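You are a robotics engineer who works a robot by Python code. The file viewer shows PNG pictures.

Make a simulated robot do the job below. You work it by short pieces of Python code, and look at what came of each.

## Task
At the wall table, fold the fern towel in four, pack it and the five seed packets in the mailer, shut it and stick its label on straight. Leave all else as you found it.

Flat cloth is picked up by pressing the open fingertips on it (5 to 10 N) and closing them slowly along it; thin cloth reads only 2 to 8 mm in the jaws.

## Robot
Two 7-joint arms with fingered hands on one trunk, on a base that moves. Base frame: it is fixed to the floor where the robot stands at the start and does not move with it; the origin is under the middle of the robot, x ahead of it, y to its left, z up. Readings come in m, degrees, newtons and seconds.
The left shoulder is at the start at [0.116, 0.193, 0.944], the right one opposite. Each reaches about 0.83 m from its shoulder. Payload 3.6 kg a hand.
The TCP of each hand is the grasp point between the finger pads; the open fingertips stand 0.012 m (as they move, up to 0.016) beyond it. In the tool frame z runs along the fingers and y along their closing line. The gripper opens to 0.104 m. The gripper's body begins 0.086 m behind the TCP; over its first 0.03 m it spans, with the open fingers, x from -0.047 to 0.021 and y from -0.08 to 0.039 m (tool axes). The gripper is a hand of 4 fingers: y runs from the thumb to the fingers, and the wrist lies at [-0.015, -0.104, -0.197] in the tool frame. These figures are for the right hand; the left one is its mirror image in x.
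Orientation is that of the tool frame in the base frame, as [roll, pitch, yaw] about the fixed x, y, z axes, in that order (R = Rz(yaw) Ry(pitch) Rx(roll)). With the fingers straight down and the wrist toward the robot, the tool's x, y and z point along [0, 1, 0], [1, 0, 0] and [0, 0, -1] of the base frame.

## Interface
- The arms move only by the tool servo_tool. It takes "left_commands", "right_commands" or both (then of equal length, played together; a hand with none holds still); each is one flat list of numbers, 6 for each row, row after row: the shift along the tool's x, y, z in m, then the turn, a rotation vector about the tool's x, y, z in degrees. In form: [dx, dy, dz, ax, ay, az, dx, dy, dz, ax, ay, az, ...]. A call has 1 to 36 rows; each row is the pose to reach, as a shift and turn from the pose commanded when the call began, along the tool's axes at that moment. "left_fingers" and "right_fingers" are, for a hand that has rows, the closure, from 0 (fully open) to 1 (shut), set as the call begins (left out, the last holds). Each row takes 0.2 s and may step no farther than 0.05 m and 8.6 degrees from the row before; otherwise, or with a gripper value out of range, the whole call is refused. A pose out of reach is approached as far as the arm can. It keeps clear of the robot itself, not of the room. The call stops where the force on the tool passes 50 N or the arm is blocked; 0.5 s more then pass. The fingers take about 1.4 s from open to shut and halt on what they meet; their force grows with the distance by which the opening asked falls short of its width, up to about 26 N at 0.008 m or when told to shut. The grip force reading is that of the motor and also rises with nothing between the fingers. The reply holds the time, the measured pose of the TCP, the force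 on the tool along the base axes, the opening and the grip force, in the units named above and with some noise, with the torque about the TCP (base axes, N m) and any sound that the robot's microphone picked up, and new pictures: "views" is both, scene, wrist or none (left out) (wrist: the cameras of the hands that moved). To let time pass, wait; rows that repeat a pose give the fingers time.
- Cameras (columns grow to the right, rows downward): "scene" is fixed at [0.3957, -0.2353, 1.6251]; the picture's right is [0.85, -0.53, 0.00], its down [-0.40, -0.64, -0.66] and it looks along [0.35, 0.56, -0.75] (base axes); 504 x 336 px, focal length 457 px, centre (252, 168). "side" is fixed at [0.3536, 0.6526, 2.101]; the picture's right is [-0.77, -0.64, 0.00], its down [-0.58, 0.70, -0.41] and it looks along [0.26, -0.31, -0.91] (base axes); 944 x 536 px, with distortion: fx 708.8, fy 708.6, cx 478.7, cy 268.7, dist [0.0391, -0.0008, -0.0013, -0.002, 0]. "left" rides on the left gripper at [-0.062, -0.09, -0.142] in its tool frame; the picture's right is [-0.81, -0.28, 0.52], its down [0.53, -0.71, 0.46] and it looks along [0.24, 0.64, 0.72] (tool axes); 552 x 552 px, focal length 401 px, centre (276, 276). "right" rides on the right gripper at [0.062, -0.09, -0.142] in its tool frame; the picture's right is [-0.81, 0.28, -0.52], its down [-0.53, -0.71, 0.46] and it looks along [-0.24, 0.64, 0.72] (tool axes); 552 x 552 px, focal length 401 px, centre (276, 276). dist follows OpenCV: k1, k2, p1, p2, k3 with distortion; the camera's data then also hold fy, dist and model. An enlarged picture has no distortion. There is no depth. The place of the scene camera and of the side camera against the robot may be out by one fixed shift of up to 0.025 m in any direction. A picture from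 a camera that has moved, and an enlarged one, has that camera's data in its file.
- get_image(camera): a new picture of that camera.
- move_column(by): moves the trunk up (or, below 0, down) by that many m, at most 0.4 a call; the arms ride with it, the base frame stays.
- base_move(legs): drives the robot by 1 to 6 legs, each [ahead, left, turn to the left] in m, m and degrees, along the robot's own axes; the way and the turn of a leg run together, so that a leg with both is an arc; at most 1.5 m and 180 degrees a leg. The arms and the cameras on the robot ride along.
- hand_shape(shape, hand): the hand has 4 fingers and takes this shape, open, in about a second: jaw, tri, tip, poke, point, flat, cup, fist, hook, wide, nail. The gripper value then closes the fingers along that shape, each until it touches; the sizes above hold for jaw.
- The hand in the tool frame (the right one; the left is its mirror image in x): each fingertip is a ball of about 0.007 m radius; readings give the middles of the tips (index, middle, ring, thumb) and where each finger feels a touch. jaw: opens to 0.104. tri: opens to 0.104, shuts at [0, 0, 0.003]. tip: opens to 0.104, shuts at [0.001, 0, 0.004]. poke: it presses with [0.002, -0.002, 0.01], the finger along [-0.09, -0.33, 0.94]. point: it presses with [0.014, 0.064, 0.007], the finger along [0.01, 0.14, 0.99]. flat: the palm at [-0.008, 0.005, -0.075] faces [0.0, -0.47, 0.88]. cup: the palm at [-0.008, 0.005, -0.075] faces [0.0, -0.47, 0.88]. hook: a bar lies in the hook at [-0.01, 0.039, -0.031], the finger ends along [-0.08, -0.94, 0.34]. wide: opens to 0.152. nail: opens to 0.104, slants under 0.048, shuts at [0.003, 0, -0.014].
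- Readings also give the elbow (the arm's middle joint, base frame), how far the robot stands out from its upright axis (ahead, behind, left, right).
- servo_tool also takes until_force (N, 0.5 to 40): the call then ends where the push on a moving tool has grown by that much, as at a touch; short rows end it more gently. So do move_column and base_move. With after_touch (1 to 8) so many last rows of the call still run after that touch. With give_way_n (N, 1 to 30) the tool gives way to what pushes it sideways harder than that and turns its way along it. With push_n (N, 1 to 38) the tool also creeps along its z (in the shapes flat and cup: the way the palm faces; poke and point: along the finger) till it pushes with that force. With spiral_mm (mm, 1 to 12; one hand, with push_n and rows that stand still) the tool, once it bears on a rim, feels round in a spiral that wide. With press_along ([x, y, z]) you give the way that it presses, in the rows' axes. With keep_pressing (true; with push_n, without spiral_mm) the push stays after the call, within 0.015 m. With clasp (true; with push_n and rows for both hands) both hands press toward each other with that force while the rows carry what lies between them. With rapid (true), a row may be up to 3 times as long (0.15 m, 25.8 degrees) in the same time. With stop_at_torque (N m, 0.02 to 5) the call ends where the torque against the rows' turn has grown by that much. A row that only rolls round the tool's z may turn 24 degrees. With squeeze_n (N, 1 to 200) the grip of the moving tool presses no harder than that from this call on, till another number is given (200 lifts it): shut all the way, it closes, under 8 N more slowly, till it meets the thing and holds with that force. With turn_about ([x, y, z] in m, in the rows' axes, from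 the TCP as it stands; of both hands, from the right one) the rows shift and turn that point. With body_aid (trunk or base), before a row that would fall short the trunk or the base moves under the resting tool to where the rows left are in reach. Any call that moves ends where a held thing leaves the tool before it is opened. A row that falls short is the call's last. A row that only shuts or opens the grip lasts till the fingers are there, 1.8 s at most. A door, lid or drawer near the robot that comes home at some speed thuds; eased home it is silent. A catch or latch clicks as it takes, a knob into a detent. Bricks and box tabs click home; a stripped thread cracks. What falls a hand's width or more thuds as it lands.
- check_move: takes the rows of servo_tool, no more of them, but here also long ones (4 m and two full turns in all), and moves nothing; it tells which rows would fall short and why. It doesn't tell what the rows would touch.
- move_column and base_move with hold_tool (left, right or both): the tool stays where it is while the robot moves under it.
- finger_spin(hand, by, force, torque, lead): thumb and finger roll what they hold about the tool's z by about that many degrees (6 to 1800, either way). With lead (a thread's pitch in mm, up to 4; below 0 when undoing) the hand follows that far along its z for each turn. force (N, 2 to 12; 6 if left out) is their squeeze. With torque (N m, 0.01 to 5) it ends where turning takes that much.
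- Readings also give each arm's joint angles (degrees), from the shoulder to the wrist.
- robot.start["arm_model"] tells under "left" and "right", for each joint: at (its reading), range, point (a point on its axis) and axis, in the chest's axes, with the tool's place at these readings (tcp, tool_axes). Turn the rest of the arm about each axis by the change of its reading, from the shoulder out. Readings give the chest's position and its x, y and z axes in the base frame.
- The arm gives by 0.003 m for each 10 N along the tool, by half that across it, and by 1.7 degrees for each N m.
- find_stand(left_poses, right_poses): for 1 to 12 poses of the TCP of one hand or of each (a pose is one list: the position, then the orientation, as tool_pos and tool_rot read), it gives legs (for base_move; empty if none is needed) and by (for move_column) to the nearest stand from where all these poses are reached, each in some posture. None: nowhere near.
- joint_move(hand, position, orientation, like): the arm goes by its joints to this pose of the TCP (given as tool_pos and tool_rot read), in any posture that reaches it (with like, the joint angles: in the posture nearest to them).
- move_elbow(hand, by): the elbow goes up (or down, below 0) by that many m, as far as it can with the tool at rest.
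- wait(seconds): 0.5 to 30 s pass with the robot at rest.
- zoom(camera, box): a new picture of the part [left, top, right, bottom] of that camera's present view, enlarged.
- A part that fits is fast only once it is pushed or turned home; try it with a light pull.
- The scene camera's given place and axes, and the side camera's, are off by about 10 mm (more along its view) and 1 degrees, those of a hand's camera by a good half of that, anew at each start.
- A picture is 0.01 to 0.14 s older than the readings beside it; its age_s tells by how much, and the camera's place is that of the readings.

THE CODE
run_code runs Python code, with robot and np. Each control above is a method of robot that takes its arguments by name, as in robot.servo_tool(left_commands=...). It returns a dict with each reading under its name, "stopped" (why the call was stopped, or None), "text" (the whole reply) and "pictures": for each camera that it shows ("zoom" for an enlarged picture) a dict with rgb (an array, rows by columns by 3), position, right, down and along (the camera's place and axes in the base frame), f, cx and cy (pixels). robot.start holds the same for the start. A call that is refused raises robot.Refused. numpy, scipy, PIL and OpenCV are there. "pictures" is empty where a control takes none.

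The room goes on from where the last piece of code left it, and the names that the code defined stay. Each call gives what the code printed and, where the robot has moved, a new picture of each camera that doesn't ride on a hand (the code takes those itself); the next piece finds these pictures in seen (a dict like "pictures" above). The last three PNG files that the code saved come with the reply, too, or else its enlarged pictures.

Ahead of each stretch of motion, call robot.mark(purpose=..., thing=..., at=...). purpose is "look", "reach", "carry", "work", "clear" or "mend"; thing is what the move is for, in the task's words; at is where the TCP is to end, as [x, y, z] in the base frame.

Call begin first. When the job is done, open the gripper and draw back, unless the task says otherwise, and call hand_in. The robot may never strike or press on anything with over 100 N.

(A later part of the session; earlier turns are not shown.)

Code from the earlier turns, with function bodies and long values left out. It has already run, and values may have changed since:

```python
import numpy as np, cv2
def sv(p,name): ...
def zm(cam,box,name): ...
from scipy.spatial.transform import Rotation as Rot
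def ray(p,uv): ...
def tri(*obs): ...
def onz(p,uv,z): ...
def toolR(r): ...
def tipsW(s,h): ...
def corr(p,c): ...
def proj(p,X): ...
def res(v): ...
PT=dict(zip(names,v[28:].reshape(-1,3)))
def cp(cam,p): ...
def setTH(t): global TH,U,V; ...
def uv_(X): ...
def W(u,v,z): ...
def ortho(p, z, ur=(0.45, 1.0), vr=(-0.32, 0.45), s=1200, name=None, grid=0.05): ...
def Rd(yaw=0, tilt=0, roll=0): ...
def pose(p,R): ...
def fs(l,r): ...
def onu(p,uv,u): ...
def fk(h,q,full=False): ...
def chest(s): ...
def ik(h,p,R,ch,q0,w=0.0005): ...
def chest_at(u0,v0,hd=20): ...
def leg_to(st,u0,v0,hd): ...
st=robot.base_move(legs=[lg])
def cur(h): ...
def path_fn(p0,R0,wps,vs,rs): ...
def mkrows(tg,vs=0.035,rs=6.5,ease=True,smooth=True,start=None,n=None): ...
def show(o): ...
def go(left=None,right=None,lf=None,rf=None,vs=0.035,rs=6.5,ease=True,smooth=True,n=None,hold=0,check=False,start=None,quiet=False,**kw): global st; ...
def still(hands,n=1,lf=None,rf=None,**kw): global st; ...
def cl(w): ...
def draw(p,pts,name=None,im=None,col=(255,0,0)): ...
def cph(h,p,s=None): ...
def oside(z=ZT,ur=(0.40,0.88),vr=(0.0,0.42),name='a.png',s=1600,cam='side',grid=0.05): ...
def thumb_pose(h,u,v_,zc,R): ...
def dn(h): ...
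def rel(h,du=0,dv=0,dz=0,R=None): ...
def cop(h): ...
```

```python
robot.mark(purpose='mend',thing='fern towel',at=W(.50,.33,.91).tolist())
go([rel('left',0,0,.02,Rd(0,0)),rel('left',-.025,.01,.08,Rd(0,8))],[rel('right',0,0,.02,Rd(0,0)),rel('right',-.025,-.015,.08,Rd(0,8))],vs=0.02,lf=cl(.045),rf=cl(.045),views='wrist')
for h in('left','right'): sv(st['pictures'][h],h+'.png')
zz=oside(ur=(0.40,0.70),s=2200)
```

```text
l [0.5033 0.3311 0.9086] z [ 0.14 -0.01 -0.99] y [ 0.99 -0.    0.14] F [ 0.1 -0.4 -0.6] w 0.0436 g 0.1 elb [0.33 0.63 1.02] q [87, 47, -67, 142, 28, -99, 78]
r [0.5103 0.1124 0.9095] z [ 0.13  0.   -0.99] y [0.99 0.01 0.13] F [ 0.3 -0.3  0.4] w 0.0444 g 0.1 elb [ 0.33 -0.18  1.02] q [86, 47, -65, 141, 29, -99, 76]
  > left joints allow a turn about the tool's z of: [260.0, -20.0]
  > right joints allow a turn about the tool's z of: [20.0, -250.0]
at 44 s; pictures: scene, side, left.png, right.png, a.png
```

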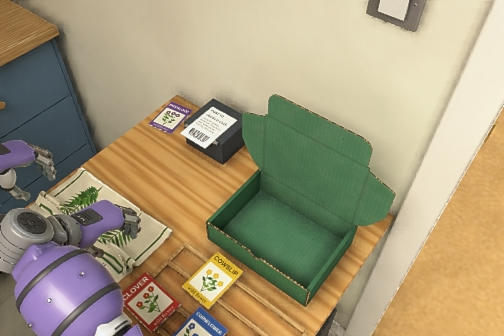

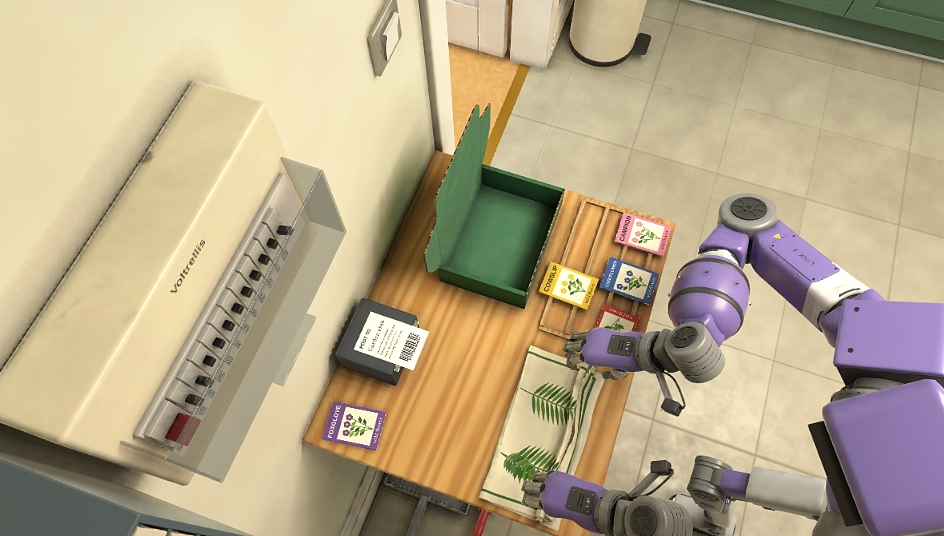

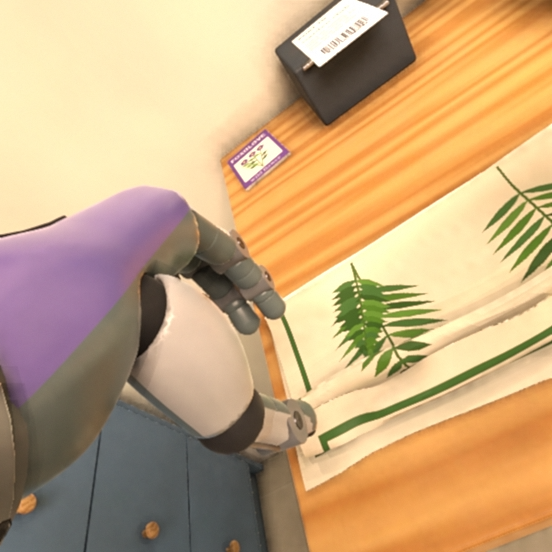

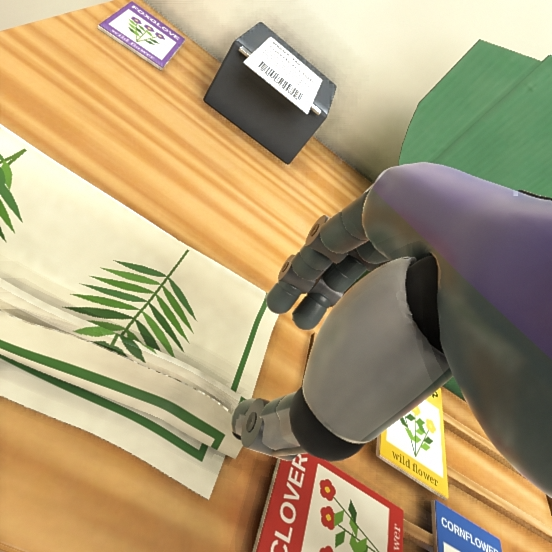

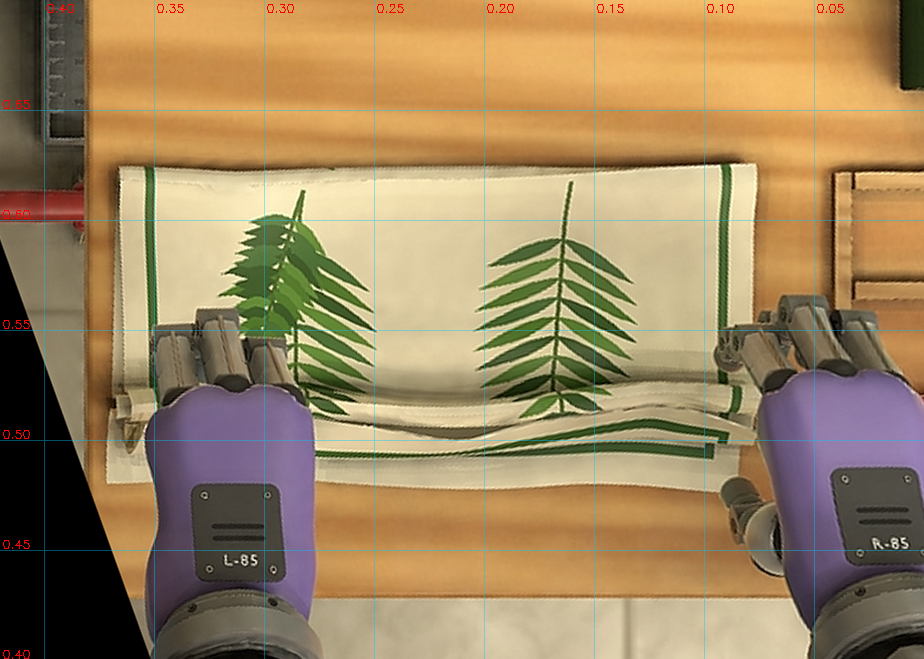

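```python
def chk(left=None,right=None):
    a={}
    for h,w in(('left',left),('right',right)):
        if w:
            p0,R0=cur(h)
            a[h+'_commands']=[round(float(x),5) for p,R in w for x in np.r_[R0.T@(p-p0),np.degrees(Rot.from_matrix(R0.T@R).as_rotvec())]]
    o=robot.check_move(**a);print('\n'.join(l for l in o['text'].split('\n') if 'fingertips' not in l));return o
def hd(a): return np.array([np.cos(np.radians(a)),np.sin(np.radians(a))])
def pair(c,al,z,half,yl,yr,t):
    l=np.array(c)+half*hd(al+90);r=np.array(c)-half*hd(al+90)
    return (W(l[0],l[1],z),Rd(yl,t)),(W(r[0],r[1],z),Rd(yr,t))
for al in(-60,-50):
    cen=np.array([.615,.215]);ce=cen+.07*hd(al)
    seq=[pair((.60,.2225),0,.833,.119,0,15,0),pair((.58,.2225),0,1.01,.117,0,15,15),pair(ce-.17*hd(al),al,1.0,.117,al,al+20,15),pair(ce-.09*hd(al),al,.925,.117,al,al+20,15),pair(ce,al,.845,.117,al,al+20,15)]
    chk([s[0] for s in seq],[s[1] for s in seq])
```

```text
every row is in reach
every row is in reach
at 44 s; pictures: scene, side
```

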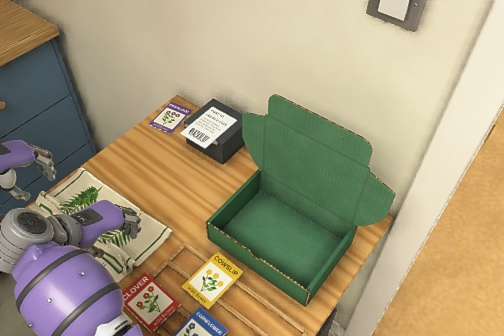

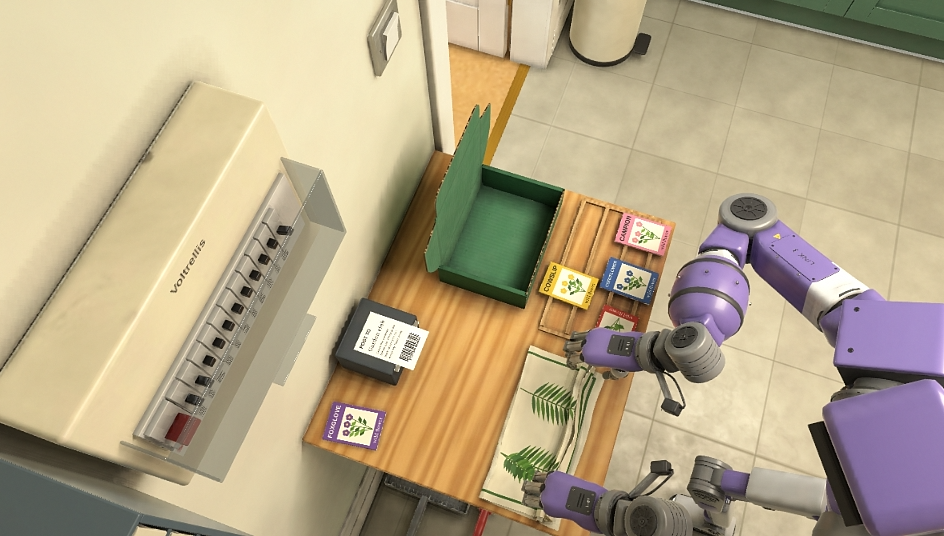

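```python
robot.mark(purpose='mend',thing='fern towel',at=W(.598,.34,.833).tolist())
go([(W(.58,.34,.875),Rd(0,0)),(W(.597,.34,.838),Rd(0,-1.2))],[(W(.58,.105,.875),Rd(8,0)),(W(.598,.105,.838),Rd(10,-1.2))],vs=0.025,lf=cl(.026),rf=cl(.026),quiet=True)
still(['left','right'],n=4,push_n=7)
print(cop('left'),cop('right'))
still(['left','right'],n=5,lf=1,rf=1,push_n=7,squeeze_n=7.5,views='wrist')
for h in('left','right'): sv(st['pictures'][h],h+'.png')
zz=oside(ur=(0.40,0.70),s=2200)
```

```text
l [0.597  0.3366 0.8327] z [-0.02  0.   -1.  ] y [ 1.   -0.   -0.02] F [ 0.7 -0.2  8. ] w 0.027 g 0.1 elb [0.35 0.6  1.01] q [86, 41, -68, 112, 34, -81, 65]
r [0.597  0.1045 0.8327] z [-0.02  0.   -1.  ] y [ 0.99  0.16 -0.02] F [1.1 0.2 6. ] w 0.0262 g 0.1 elb [ 0.34 -0.17  1.01] q [85, 44, -66, 112, 38, -75, 54]
  > left joints allow a turn about the tool's z of: [210.0, -120.0]
  > right joints allow a turn about the tool's z of: [130.0, -200.0]
[-0.002  0.018 -0.   ] [-0.004  0.004 -0.   ]
l [0.598  0.3378 0.8322] z [-0.02 -0.   -1.  ] y [ 1.   -0.   -0.02] F [ 1.5 -1.8  7.9] w 0.0 g 2.5 elb [0.35 0.6  1.01] q [86, 41, -68, 112, 34, -82, 65]
r [0.5988 0.1043 0.8331] z [-0.01  0.   -1.  ] y [ 0.99  0.17 -0.01] F [1.5 1.7 8.9] w 0.0001 g 6.0 elb [ 0.34 -0.17  1.01] q [85, 44, -66, 112, 38, -75, 54]
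  > left joints allow a turn about the tool's z of: [210.0, -120.0]
  > right joints allow a turn about the tool's z of: [130.0, -200.0]
at 49 s; pictures: scene, side, left.png, right.png, a.png
```

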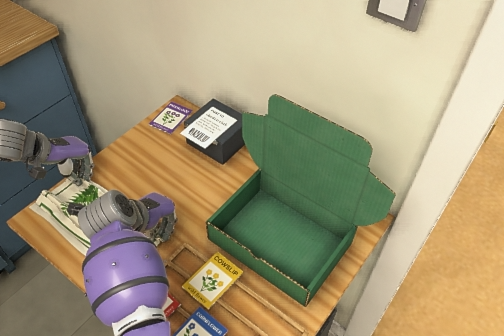

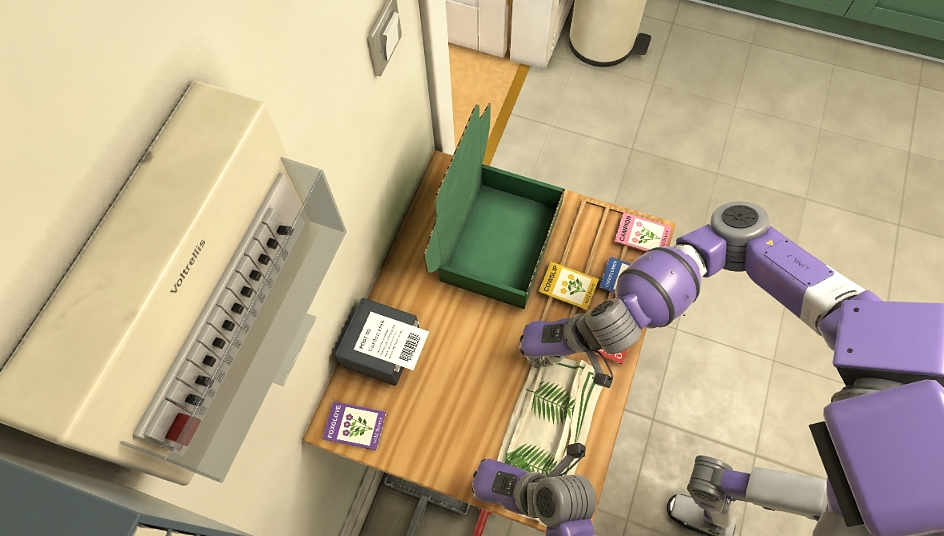

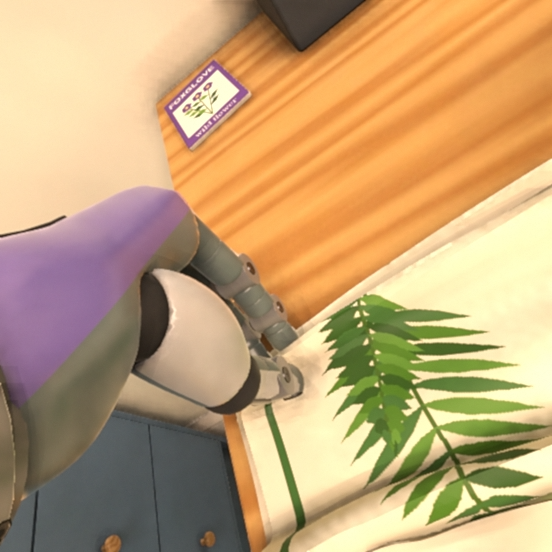

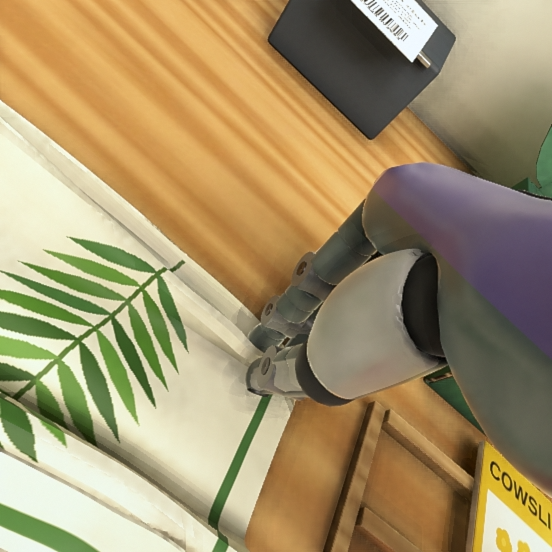

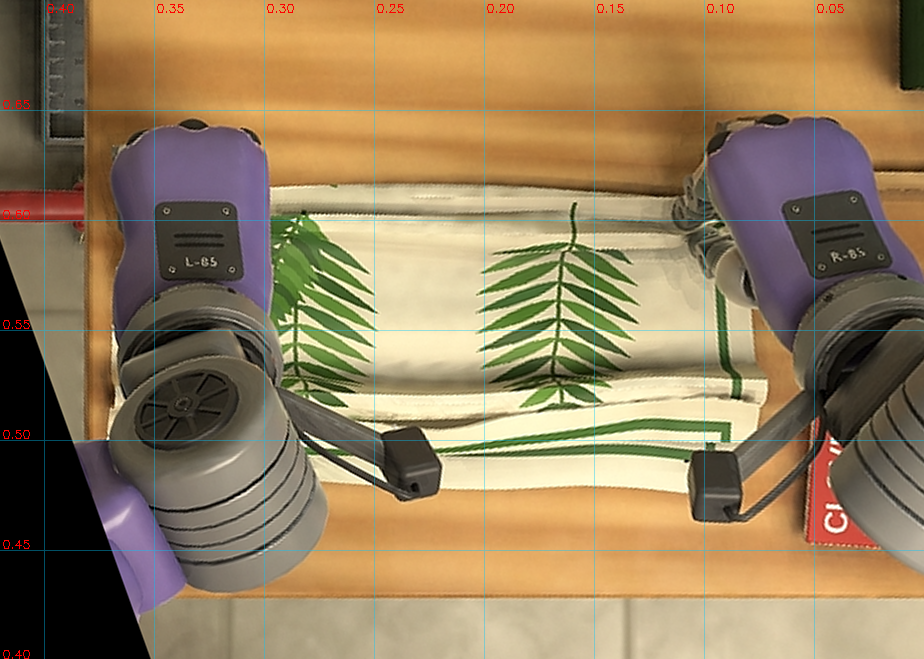

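```python
robot.mark(purpose='mend',thing='fern towel',at=W(.59,.337,1.03).tolist())
go([(W(.597,.336,.90),Rd(0,3)),(W(.595,.335,1.03),Rd(0,12))],[(W(.597,.106,.90),Rd(10,3)),(W(.595,.107,1.03),Rd(10,12))],vs=0.025,squeeze_n=15,views='wrist')
for h in('left','right'): sv(st['pictures'][h],h+'.png')
a=zm('scene',[0,100,220,300],'a.png')
```

```text
l [0.5946 0.3334 1.0259] z [ 0.2   0.   -0.98] y [ 0.98 -0.    0.2 ] F [ 0.5  0.4 -0.6] w 0.0 g 15.3 elb [0.38 0.6  1.08] q [102, 41, -57, 125, 42, -99, 65]
r [0.5953 0.1084 1.0261] z [ 0.2   0.03 -0.98] y [0.96 0.17 0.2 ] F [-0.4 -1.3 -0.4] w 0.0001 g 15.2 elb [ 0.36 -0.18  1.08] q [100, 45, -54, 125, 48, -90, 55]
  > left joints allow a turn about the tool's z of: [230.0, -130.0]
  > right joints allow a turn about the tool's z of: [140.0, -220.0]
at 53 s; pictures: scene, side, left.png, right.png, a.png
```

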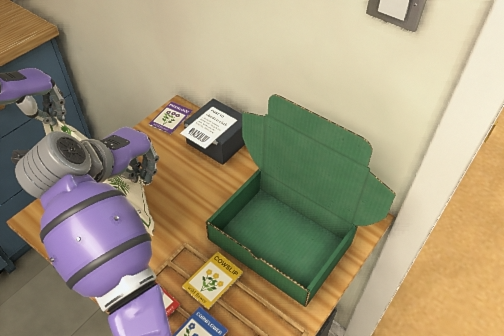

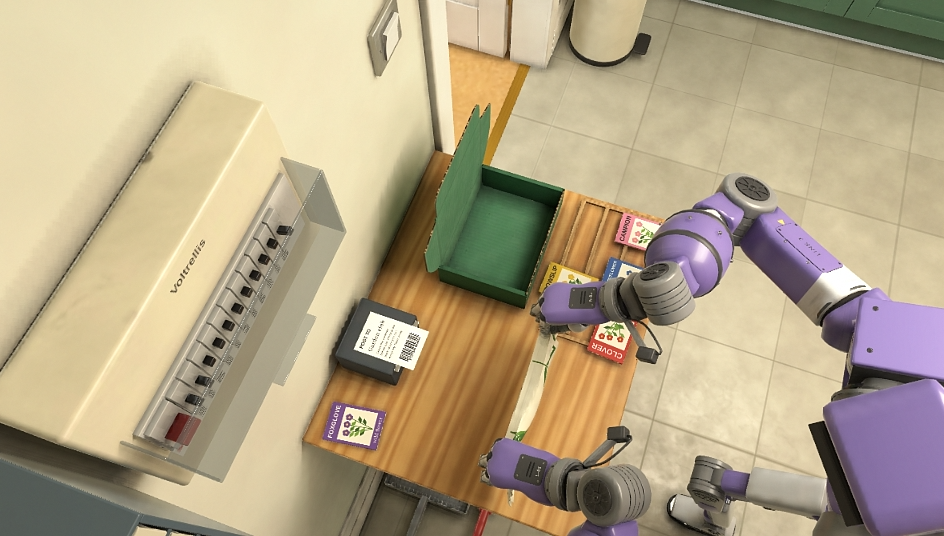

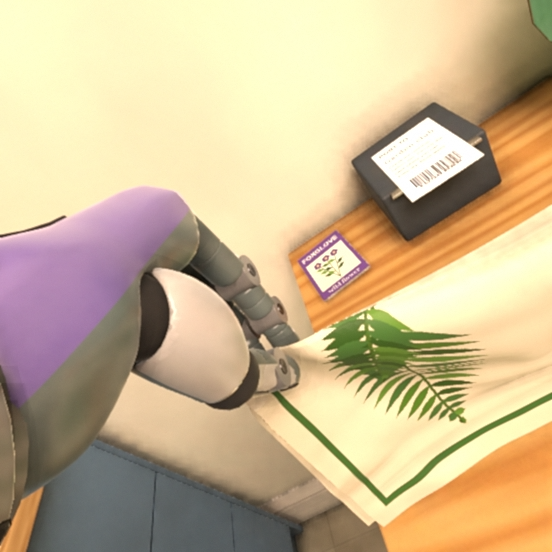

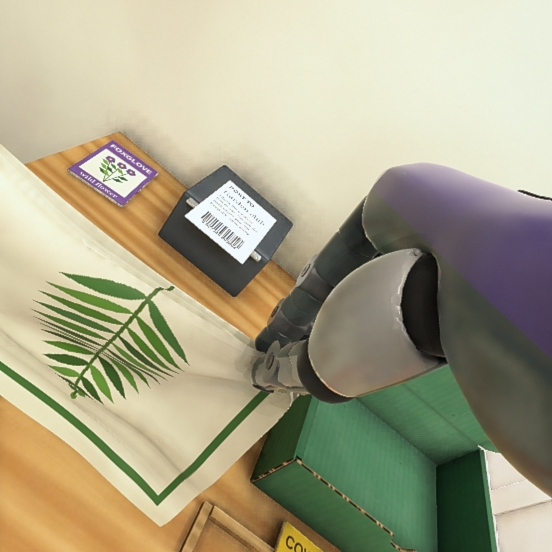

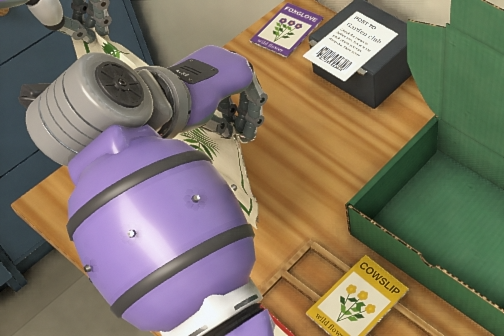

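```python
print(onu(cph('right',st['pictures']['right']),(160,526),0.595),onu(cph('left',st['pictures']['left']),(378,524),0.595))
al=-55;cen=np.array([.606,.215]);ce=cen+.072*hd(al);hf=.1155
seq=[pair((.575,.27),-28,1.03,hf,-28,-12,14),pair(ce-.182*hd(al),al,1.02,hf,al,al+17,15)]
o=go([s[0] for s in seq],[s[1] for s in seq],vs=0.025,rs=6,check=True)
if 'every row' in o['text']:
    robot.mark(purpose='mend',thing='fern towel',at=W(.741,.222,.845).tolist())
    go([s[0] for s in seq],[s[1] for s in seq],vs=0.025,rs=6)
    seq=[pair(ce-.16*hd(al),al,.992,hf,al,al+17,15),pair(ce-.08*hd(al),al,.915,hf,al,al+17,13),pair(ce,al,.846,hf,al,al+15,10)]
    go([s[0] for s in seq],[s[1] for s in seq],vs=0.022,views='wrist')
    for h in('left','right'): sv(st['pictures'][h],h+'.png')
    zz=oside(ur=(0.40,0.85),s=1600)
```

```text
[0.595  0.0666 0.8091] [0.595  0.3944 0.7866]
11 rows: every row is in reach
left fingertips at the last pose, as now bent (base frame): [[0.475, 0.558, 1.019], [0.483, 0.574, 1.019], [0.488, 0.59, 1.021], [0.467, 0.571, 1.017]]
right fingertips at the last pose, as now bent (base frame): [[0.347, 0.377, 1.016], [0.341, 0.363, 1.017], [0.331, 0.351, 1.019], [0.333, 0.377, 1.014]]
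l [0.6361 0.3706 1.0195] z [ 0.16 -0.22 -0.96] y [ 0.56 -0.79  0.27] F [-0.9 -0.5 -0.4] w 0.0 g 14.9 elb [0.34 0.65 1.07] q [96, 52, -48, 98, 92, -63, -17]
r [0.4472 0.2376 1.0213] z [ 0.21 -0.16 -0.96] y [ 0.76 -0.6   0.26] F [-0.5  0.8  0.1] w 0.0001 g 14.9 elb [0.41 0.06 1.28] q [148, -1, -100, 121, 88, -115, 154]
  > left joints allow a turn about the tool's z of: [140.0, -190.0]
  > right joints allow a turn about the tool's z of: [30.0, -310.0]
l [0.7426 0.2247 0.8472] z [ 0.1  -0.14 -0.99] y [ 0.56 -0.81  0.17] F [-0.1 -0.1  0.3] w 0.0 g 14.6 elb [0.42 0.48 1.02] q [96, 16, -61, 56, 79, -50, -30]
r [0.5525 0.0899 0.8433] z [ 0.13 -0.11 -0.99] y [ 0.76 -0.63  0.17] F [-0.2 -0.3  0.3] w 0.0001 g 15.3 elb [ 0.43 -0.08  1.18] q [132, 24, -127, 119, 52, -93, 143]
  > left joints allow a turn about the tool's z of: [20.0, -120.0]
  > right joints allow a turn about the tool's z of: [50.0, -90.0]
at 59 s; pictures: scene, side, left.png, right.png, a.png
```

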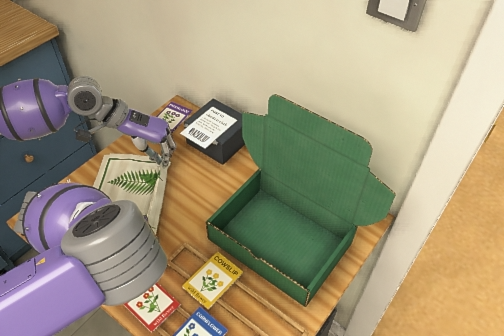

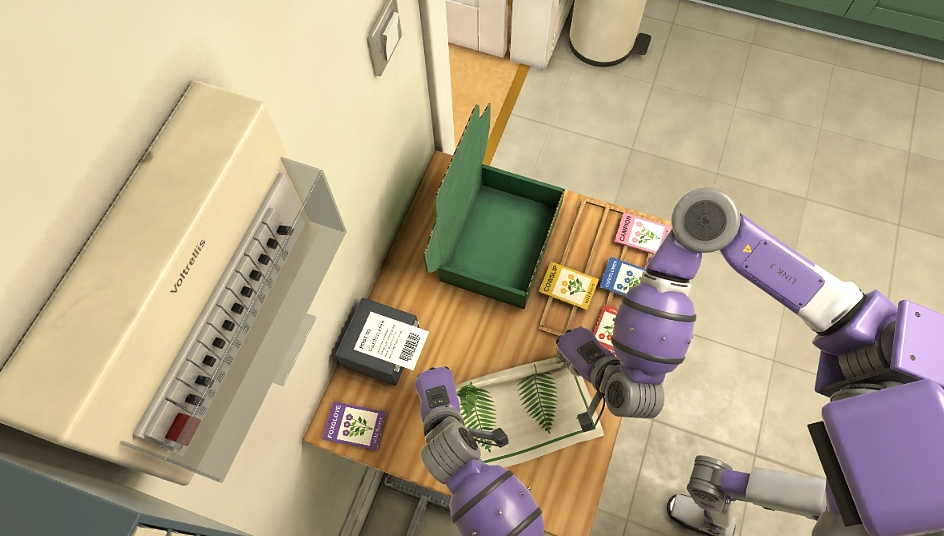

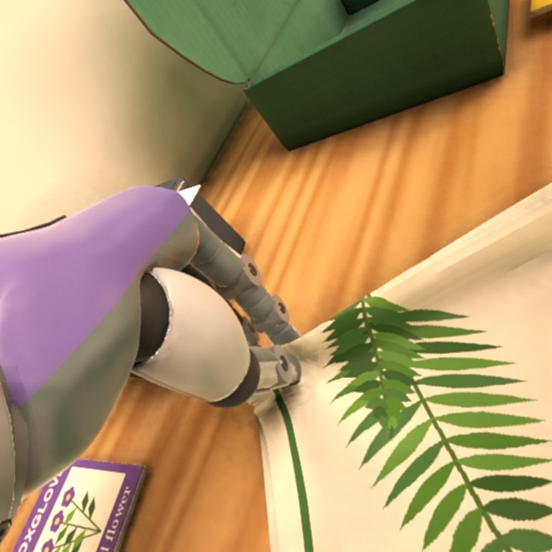

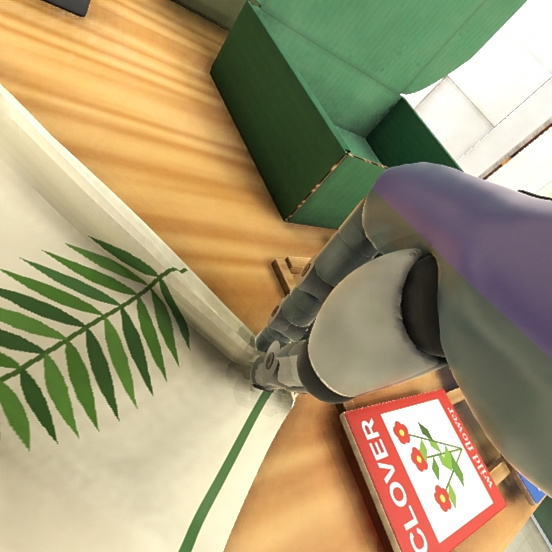

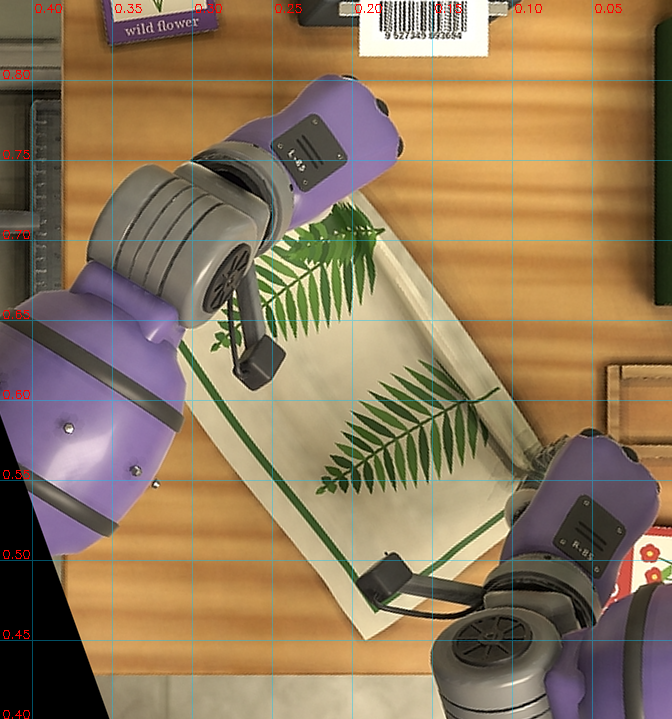

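```python
robot.mark(purpose='clear',thing='fern towel',at=W(.745,.22,.87).tolist())
s0=pair(ce+.005*hd(al),al,.856,hf,al,al+15,10)
go([s0[0]],[s0[1]],n=3,ease=False,lf=cl(.026),rf=cl(.026),quiet=True)
robot.mark(purpose='reach',thing='fern towel',at=W(.569,.268,.835).tolist())
Lp=[(W(.725,.24,.90),Rd(-50,8)),(W(.64,.295,.925),Rd(-15,4)),(W(.566,.274,.90),Rd(17,0))]
Rp=[(W(.555,.085,.90),Rd(-32,8)),(W(.60,.10,.925),Rd(12,4)),(W(.646,.156,.90),Rd(53,0))]
o=go(Lp,Rp,check=True)
if 'every row' in o['text']:
    go(Lp,Rp,lf=cl(.04),rf=cl(.04),views='wrist')
    for h in('left','right'): sv(st['pictures'][h],h+'.png')
    zz=oside(ur=(0.40,0.85),s=1600)
```

```text
16 rows: every row is in reach
left fingertips at the last pose, as now bent (base frame): [[0.459, 0.459, 0.897], [0.448, 0.472, 0.897], [0.438, 0.485, 0.901], [0.422, 0.439, 0.898]]
right fingertips at the last pose, as now bent (base frame): [[0.552, 0.389, 0.896], [0.569, 0.384, 0.896], [0.585, 0.379, 0.9], [0.546, 0.347, 0.897]]
l [0.5662 0.2745 0.8992] z [ 0. -0. -1.] y [0.96 0.29 0.  ] F [-0.2 -0.2 -0.2] w 0.0409 g 0.2 elb [0.4  0.53 1.02] q [93, 26, -68, 117, 32, -110, 86]
r [0.6432 0.1565 0.8989] z [-0.01  0.   -1.  ] y [ 0.6  0.8 -0. ] F [ 0.5 -0.5  0.1] w 0.0382 g 0.1 elb [ 0.4  -0.13  1.18] q [133, 36, -116, 91, 103, -34, -3]
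  > left joints allow a turn about the tool's z of: [240.0, -80.0]
  > right joints allow a turn about the tool's z of: [0.0, -80.0]
at 63 s; pictures: scene, side, left.png, right.png, a.png
```

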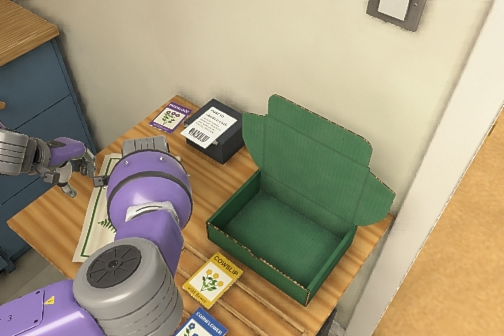

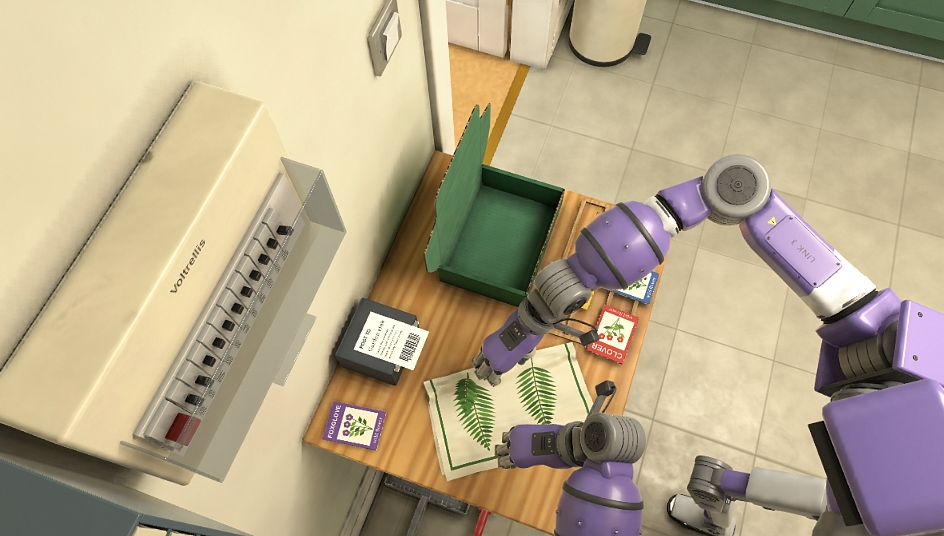

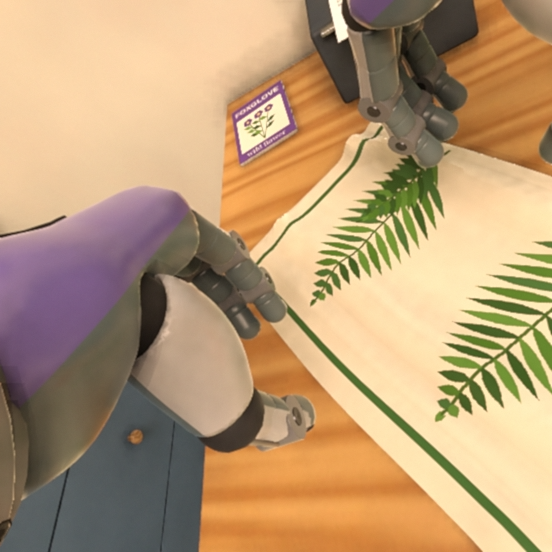

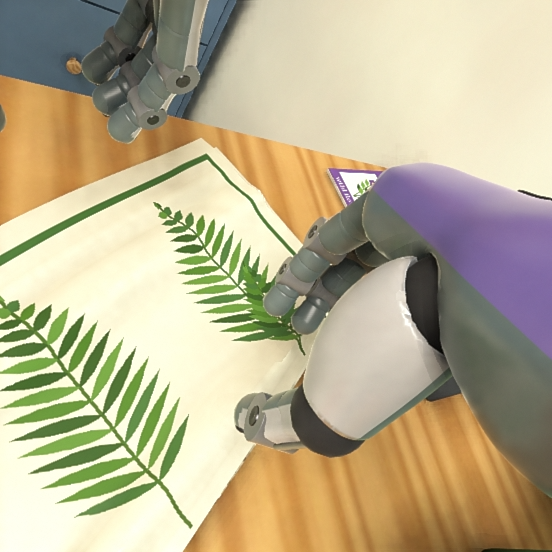

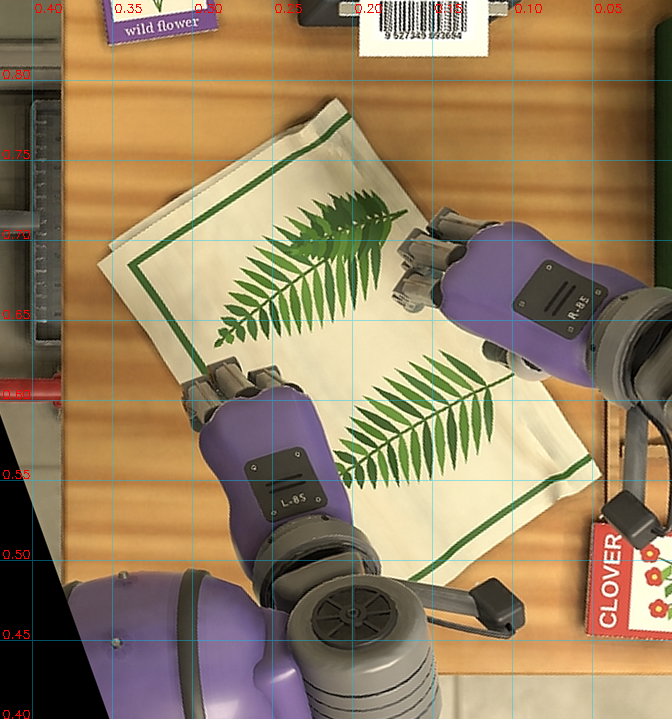

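```python
go([(W(.582,.255,.865),Rd(17,-.5)),(W(.585,.2515,.838),Rd(17,-.7))],[(W(.655,.149,.865),Rd(53,-.5)),(W(.657,.147,.838),Rd(53,-.7))],vs=0.02,quiet=True)
still(['left','right'],n=4,push_n=7)
print(cop('left'),cop('right'))
robot.mark(purpose='work',thing='fern towel',at=W(.585,.2515,.833).tolist())
still(['left','right'],n=6,lf=1,rf=1,push_n=7,squeeze_n=7.5,views='wrist')
for h in('left','right'): sv(st['pictures'][h],h+'.png')
zz=oside(ur=(0.40,0.85),s=1600)
```

```text
l [0.5832 0.2515 0.8324] z [-0.01  0.   -1.  ] y [ 0.96  0.29 -0.01] F [-0.5  0.1  6.5] w 0.0418 g 0.0 elb [0.39 0.51 0.99] q [88, 22, -73, 107, 25, -101, 86]
r [0.6591 0.1473 0.8334] z [ 0.  0. -1.] y [0.61 0.79 0.  ] F [ 0.5 -0.7  6.2] w 0.0388 g 0.1 elb [ 0.41 -0.12  1.15] q [124, 34, -118, 84, 102, -28, -8]
  > left joints allow a turn about the tool's z of: [230.0, -90.0]
  > right joints allow a turn about the tool's z of: [0.0, -70.0]
[-0.006  0.015 -0.   ] [-0.001  0.012  0.   ]
l [0.5845 0.2524 0.834 ] z [-0.01 -0.01 -1.  ] y [ 0.96  0.29 -0.01] F [ 3.6 -1.9  6.9] w 0.0 g 1.7 elb [0.39 0.51 0.99] q [88, 22, -73, 107, 25, -101, 86]
r [0.6571 0.149  0.8335] z [ 0. -0. -1.] y [ 0.61  0.79 -0.  ] F [-2.2  3.3  8.5] w 0.0 g 0.1 elb [ 0.41 -0.12  1.15] q [124, 33, -117, 84, 102, -29, -8]
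  > left joints allow a turn about the tool's z of: [230.0, -90.0]
  > right joints allow a turn about the tool's z of: [0.0, -60.0]
at 69 s; pictures: scene, side, left.png, right.png, a.png
```

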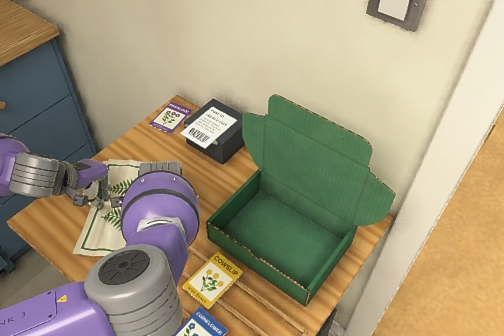

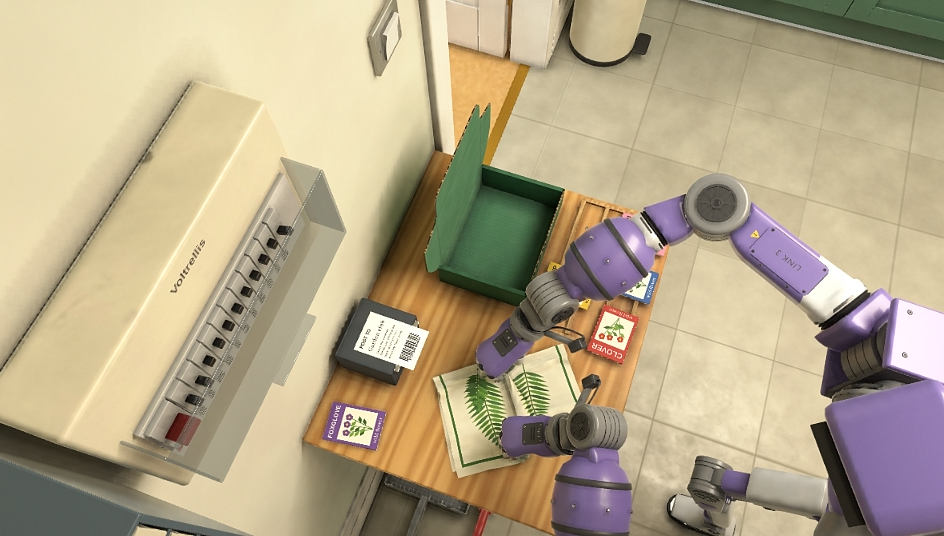

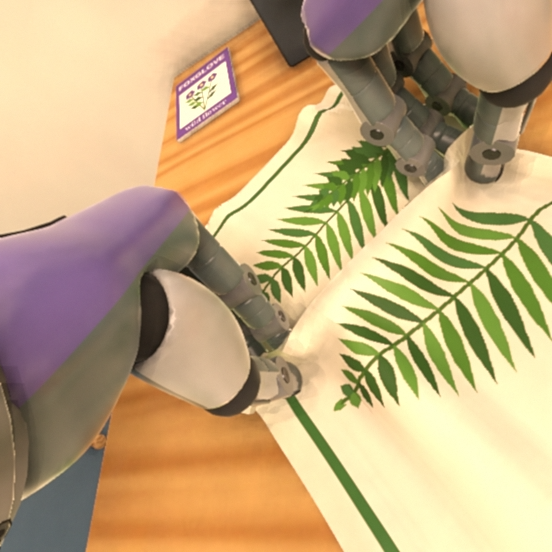

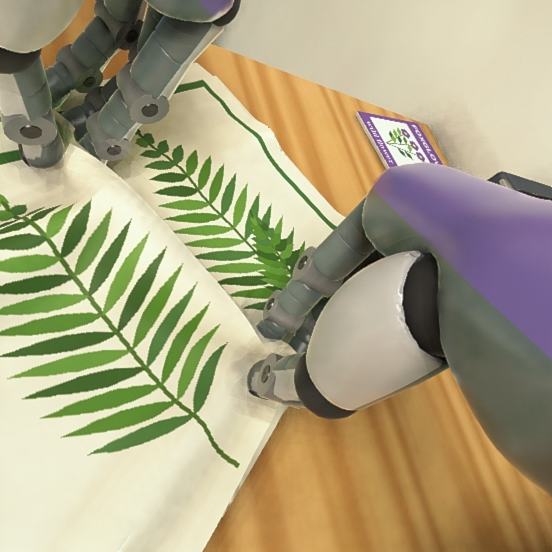

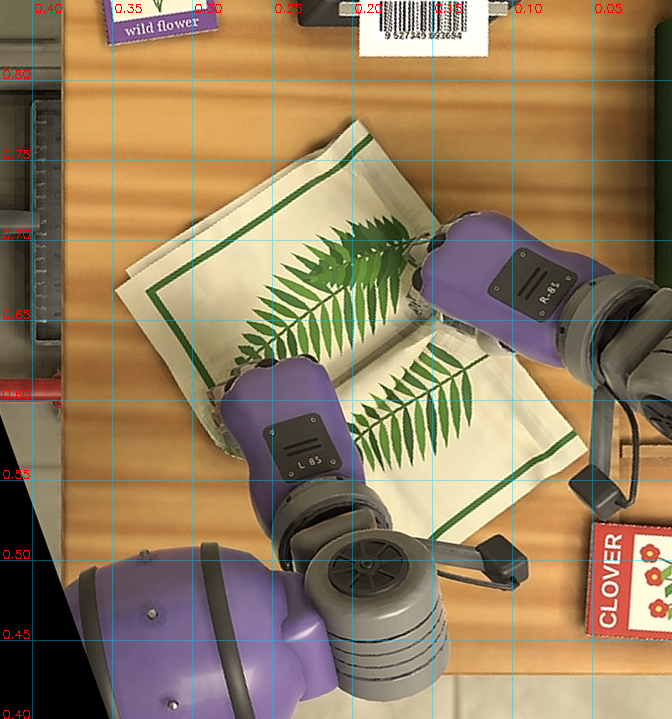

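```python
hf=.0615;c0=(.621,.2007)
seq=[pair(c0,35,.88,hf,17,53,0),pair(c0,35,.97,hf,17,53,3),pair((.625,.205),18,1.03,hf,0,36,10),pair((.63,.21),0,1.055,hf,-18,18,15)]
o=go([s[0] for s in seq],[s[1] for s in seq],vs=0.025,rs=5,check=True)
if 'every row' in o['text']:
    robot.mark(purpose='work',thing='fern towel',at=W(.63,.27,1.055).tolist())
    go([s[0] for s in seq],[s[1] for s in seq],vs=0.025,rs=5,squeeze_n=15,views='wrist')
    for h in('left','right'): sv(st['pictures'][h],h+'.png')
    a=zm('side',[440,290,620,460],'a.png')
```

```text
14 rows: every row is in reach
left fingertips at the last pose, as now bent (base frame): [[0.505, 0.462, 1.047], [0.505, 0.481, 1.047], [0.499, 0.498, 1.051], [0.491, 0.469, 1.045]]
right fingertips at the last pose, as now bent (base frame): [[0.544, 0.363, 1.047], [0.554, 0.349, 1.047], [0.56, 0.334, 1.051], [0.536, 0.35, 1.044]]
l [0.6313 0.2714 1.0516] z [ 0.24 -0.08 -0.97] y [ 0.92 -0.3   0.25] F [ 0.1 -0.4  0. ] w 0.0 g 15.3 elb [0.4  0.58 1.12] q [114, 38, -67, 114, 51, -79, 54]
r [0.6328 0.149  1.0508] z [ 0.24  0.07 -0.97] y [0.92 0.3  0.26] F [-1.2  1.   0. ] w 0.0 g 14.8 elb [ 0.35 -0.16  1.25] q [150, 43, -112, 116, 61, -52, 69]
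  > left joints allow a turn about the tool's z of: [200.0, -130.0]
  > right joints allow a turn about the tool's z of: [150.0, -200.0]
at 73 s; pictures: scene, side, left.png, right.png, a.png
```

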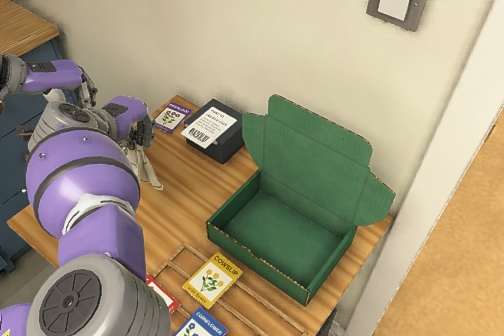

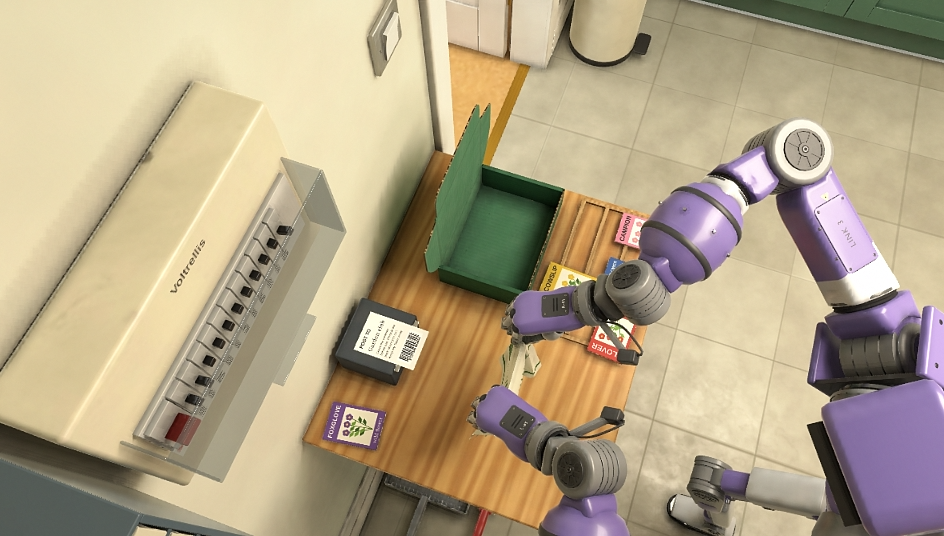

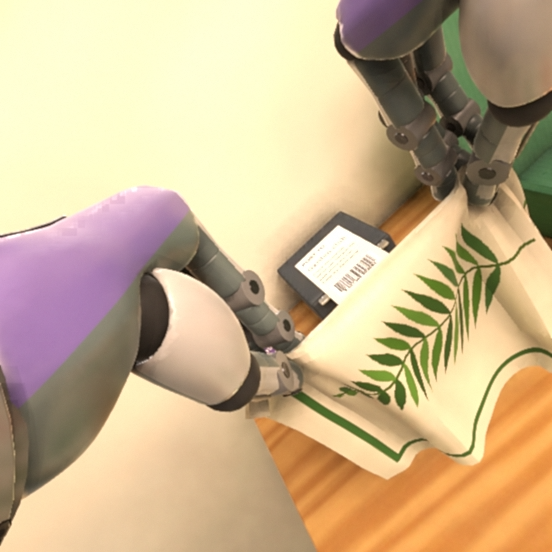

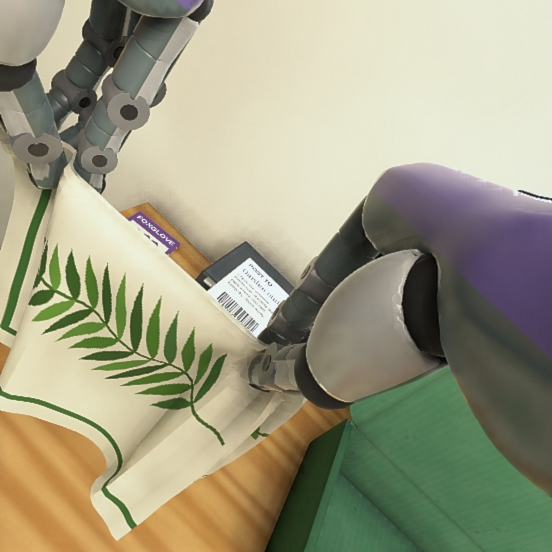

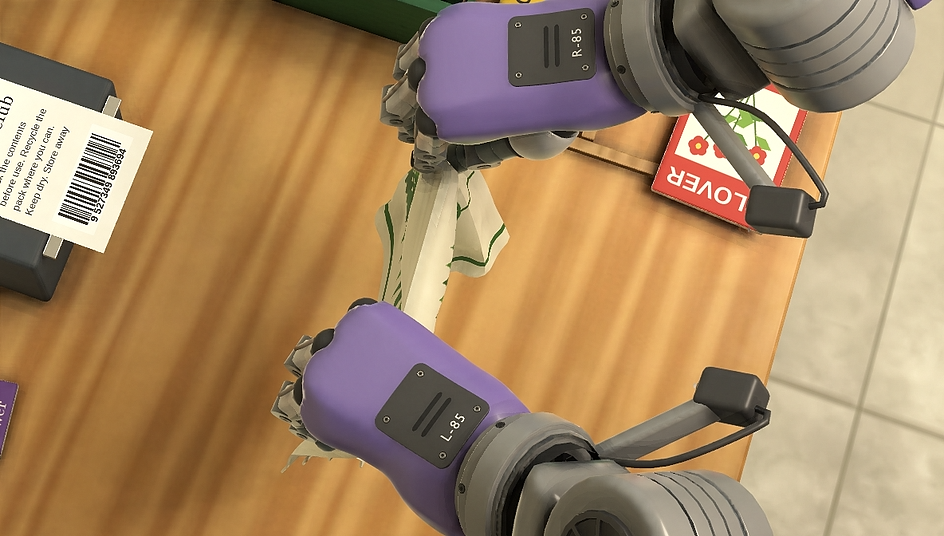

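```python
robot.mark(purpose='carry',thing='fern towel',at=W(.70,-.05,1.055).tolist())
lg=leg_to(st,0.125,-0.10,20);print(lg)
st=robot.base_move(legs=[lg]);show(st)
Lh=robot.get_image(camera='left')['pictures']['left'];Rh=robot.get_image(camera='right')['pictures']['right']
draw(cph('left',Lh),list(PT.values()),'left.png');draw(cph('right',Rh),list(PT.values()),'right.png')
print(st['robot x, y, heading'])
```

```text
[0.06278033300819348, -0.32094418534876334, 0.0]
l [ 0.694  -0.052   1.0497] z [ 0.24 -0.08 -0.97] y [ 0.92 -0.29  0.25] F [-0.7 -0.8 -1. ] w 0.0 g 14.9 elb [0.46 0.26 1.12] q [114, 38, -67, 115, 50, -79, 54]
r [ 0.6951 -0.1753  1.0509] z [ 0.24  0.07 -0.97] y [0.92 0.3  0.26] F [ 0.1  1.8 -0.5] w 0.0 g 15.1 elb [ 0.42 -0.49  1.25] q [150, 43, -112, 116, 61, -52, 69]
[0.1529, -0.0567, 19.9]
at 78 s; pictures: scene, side, left.png, right.png
```

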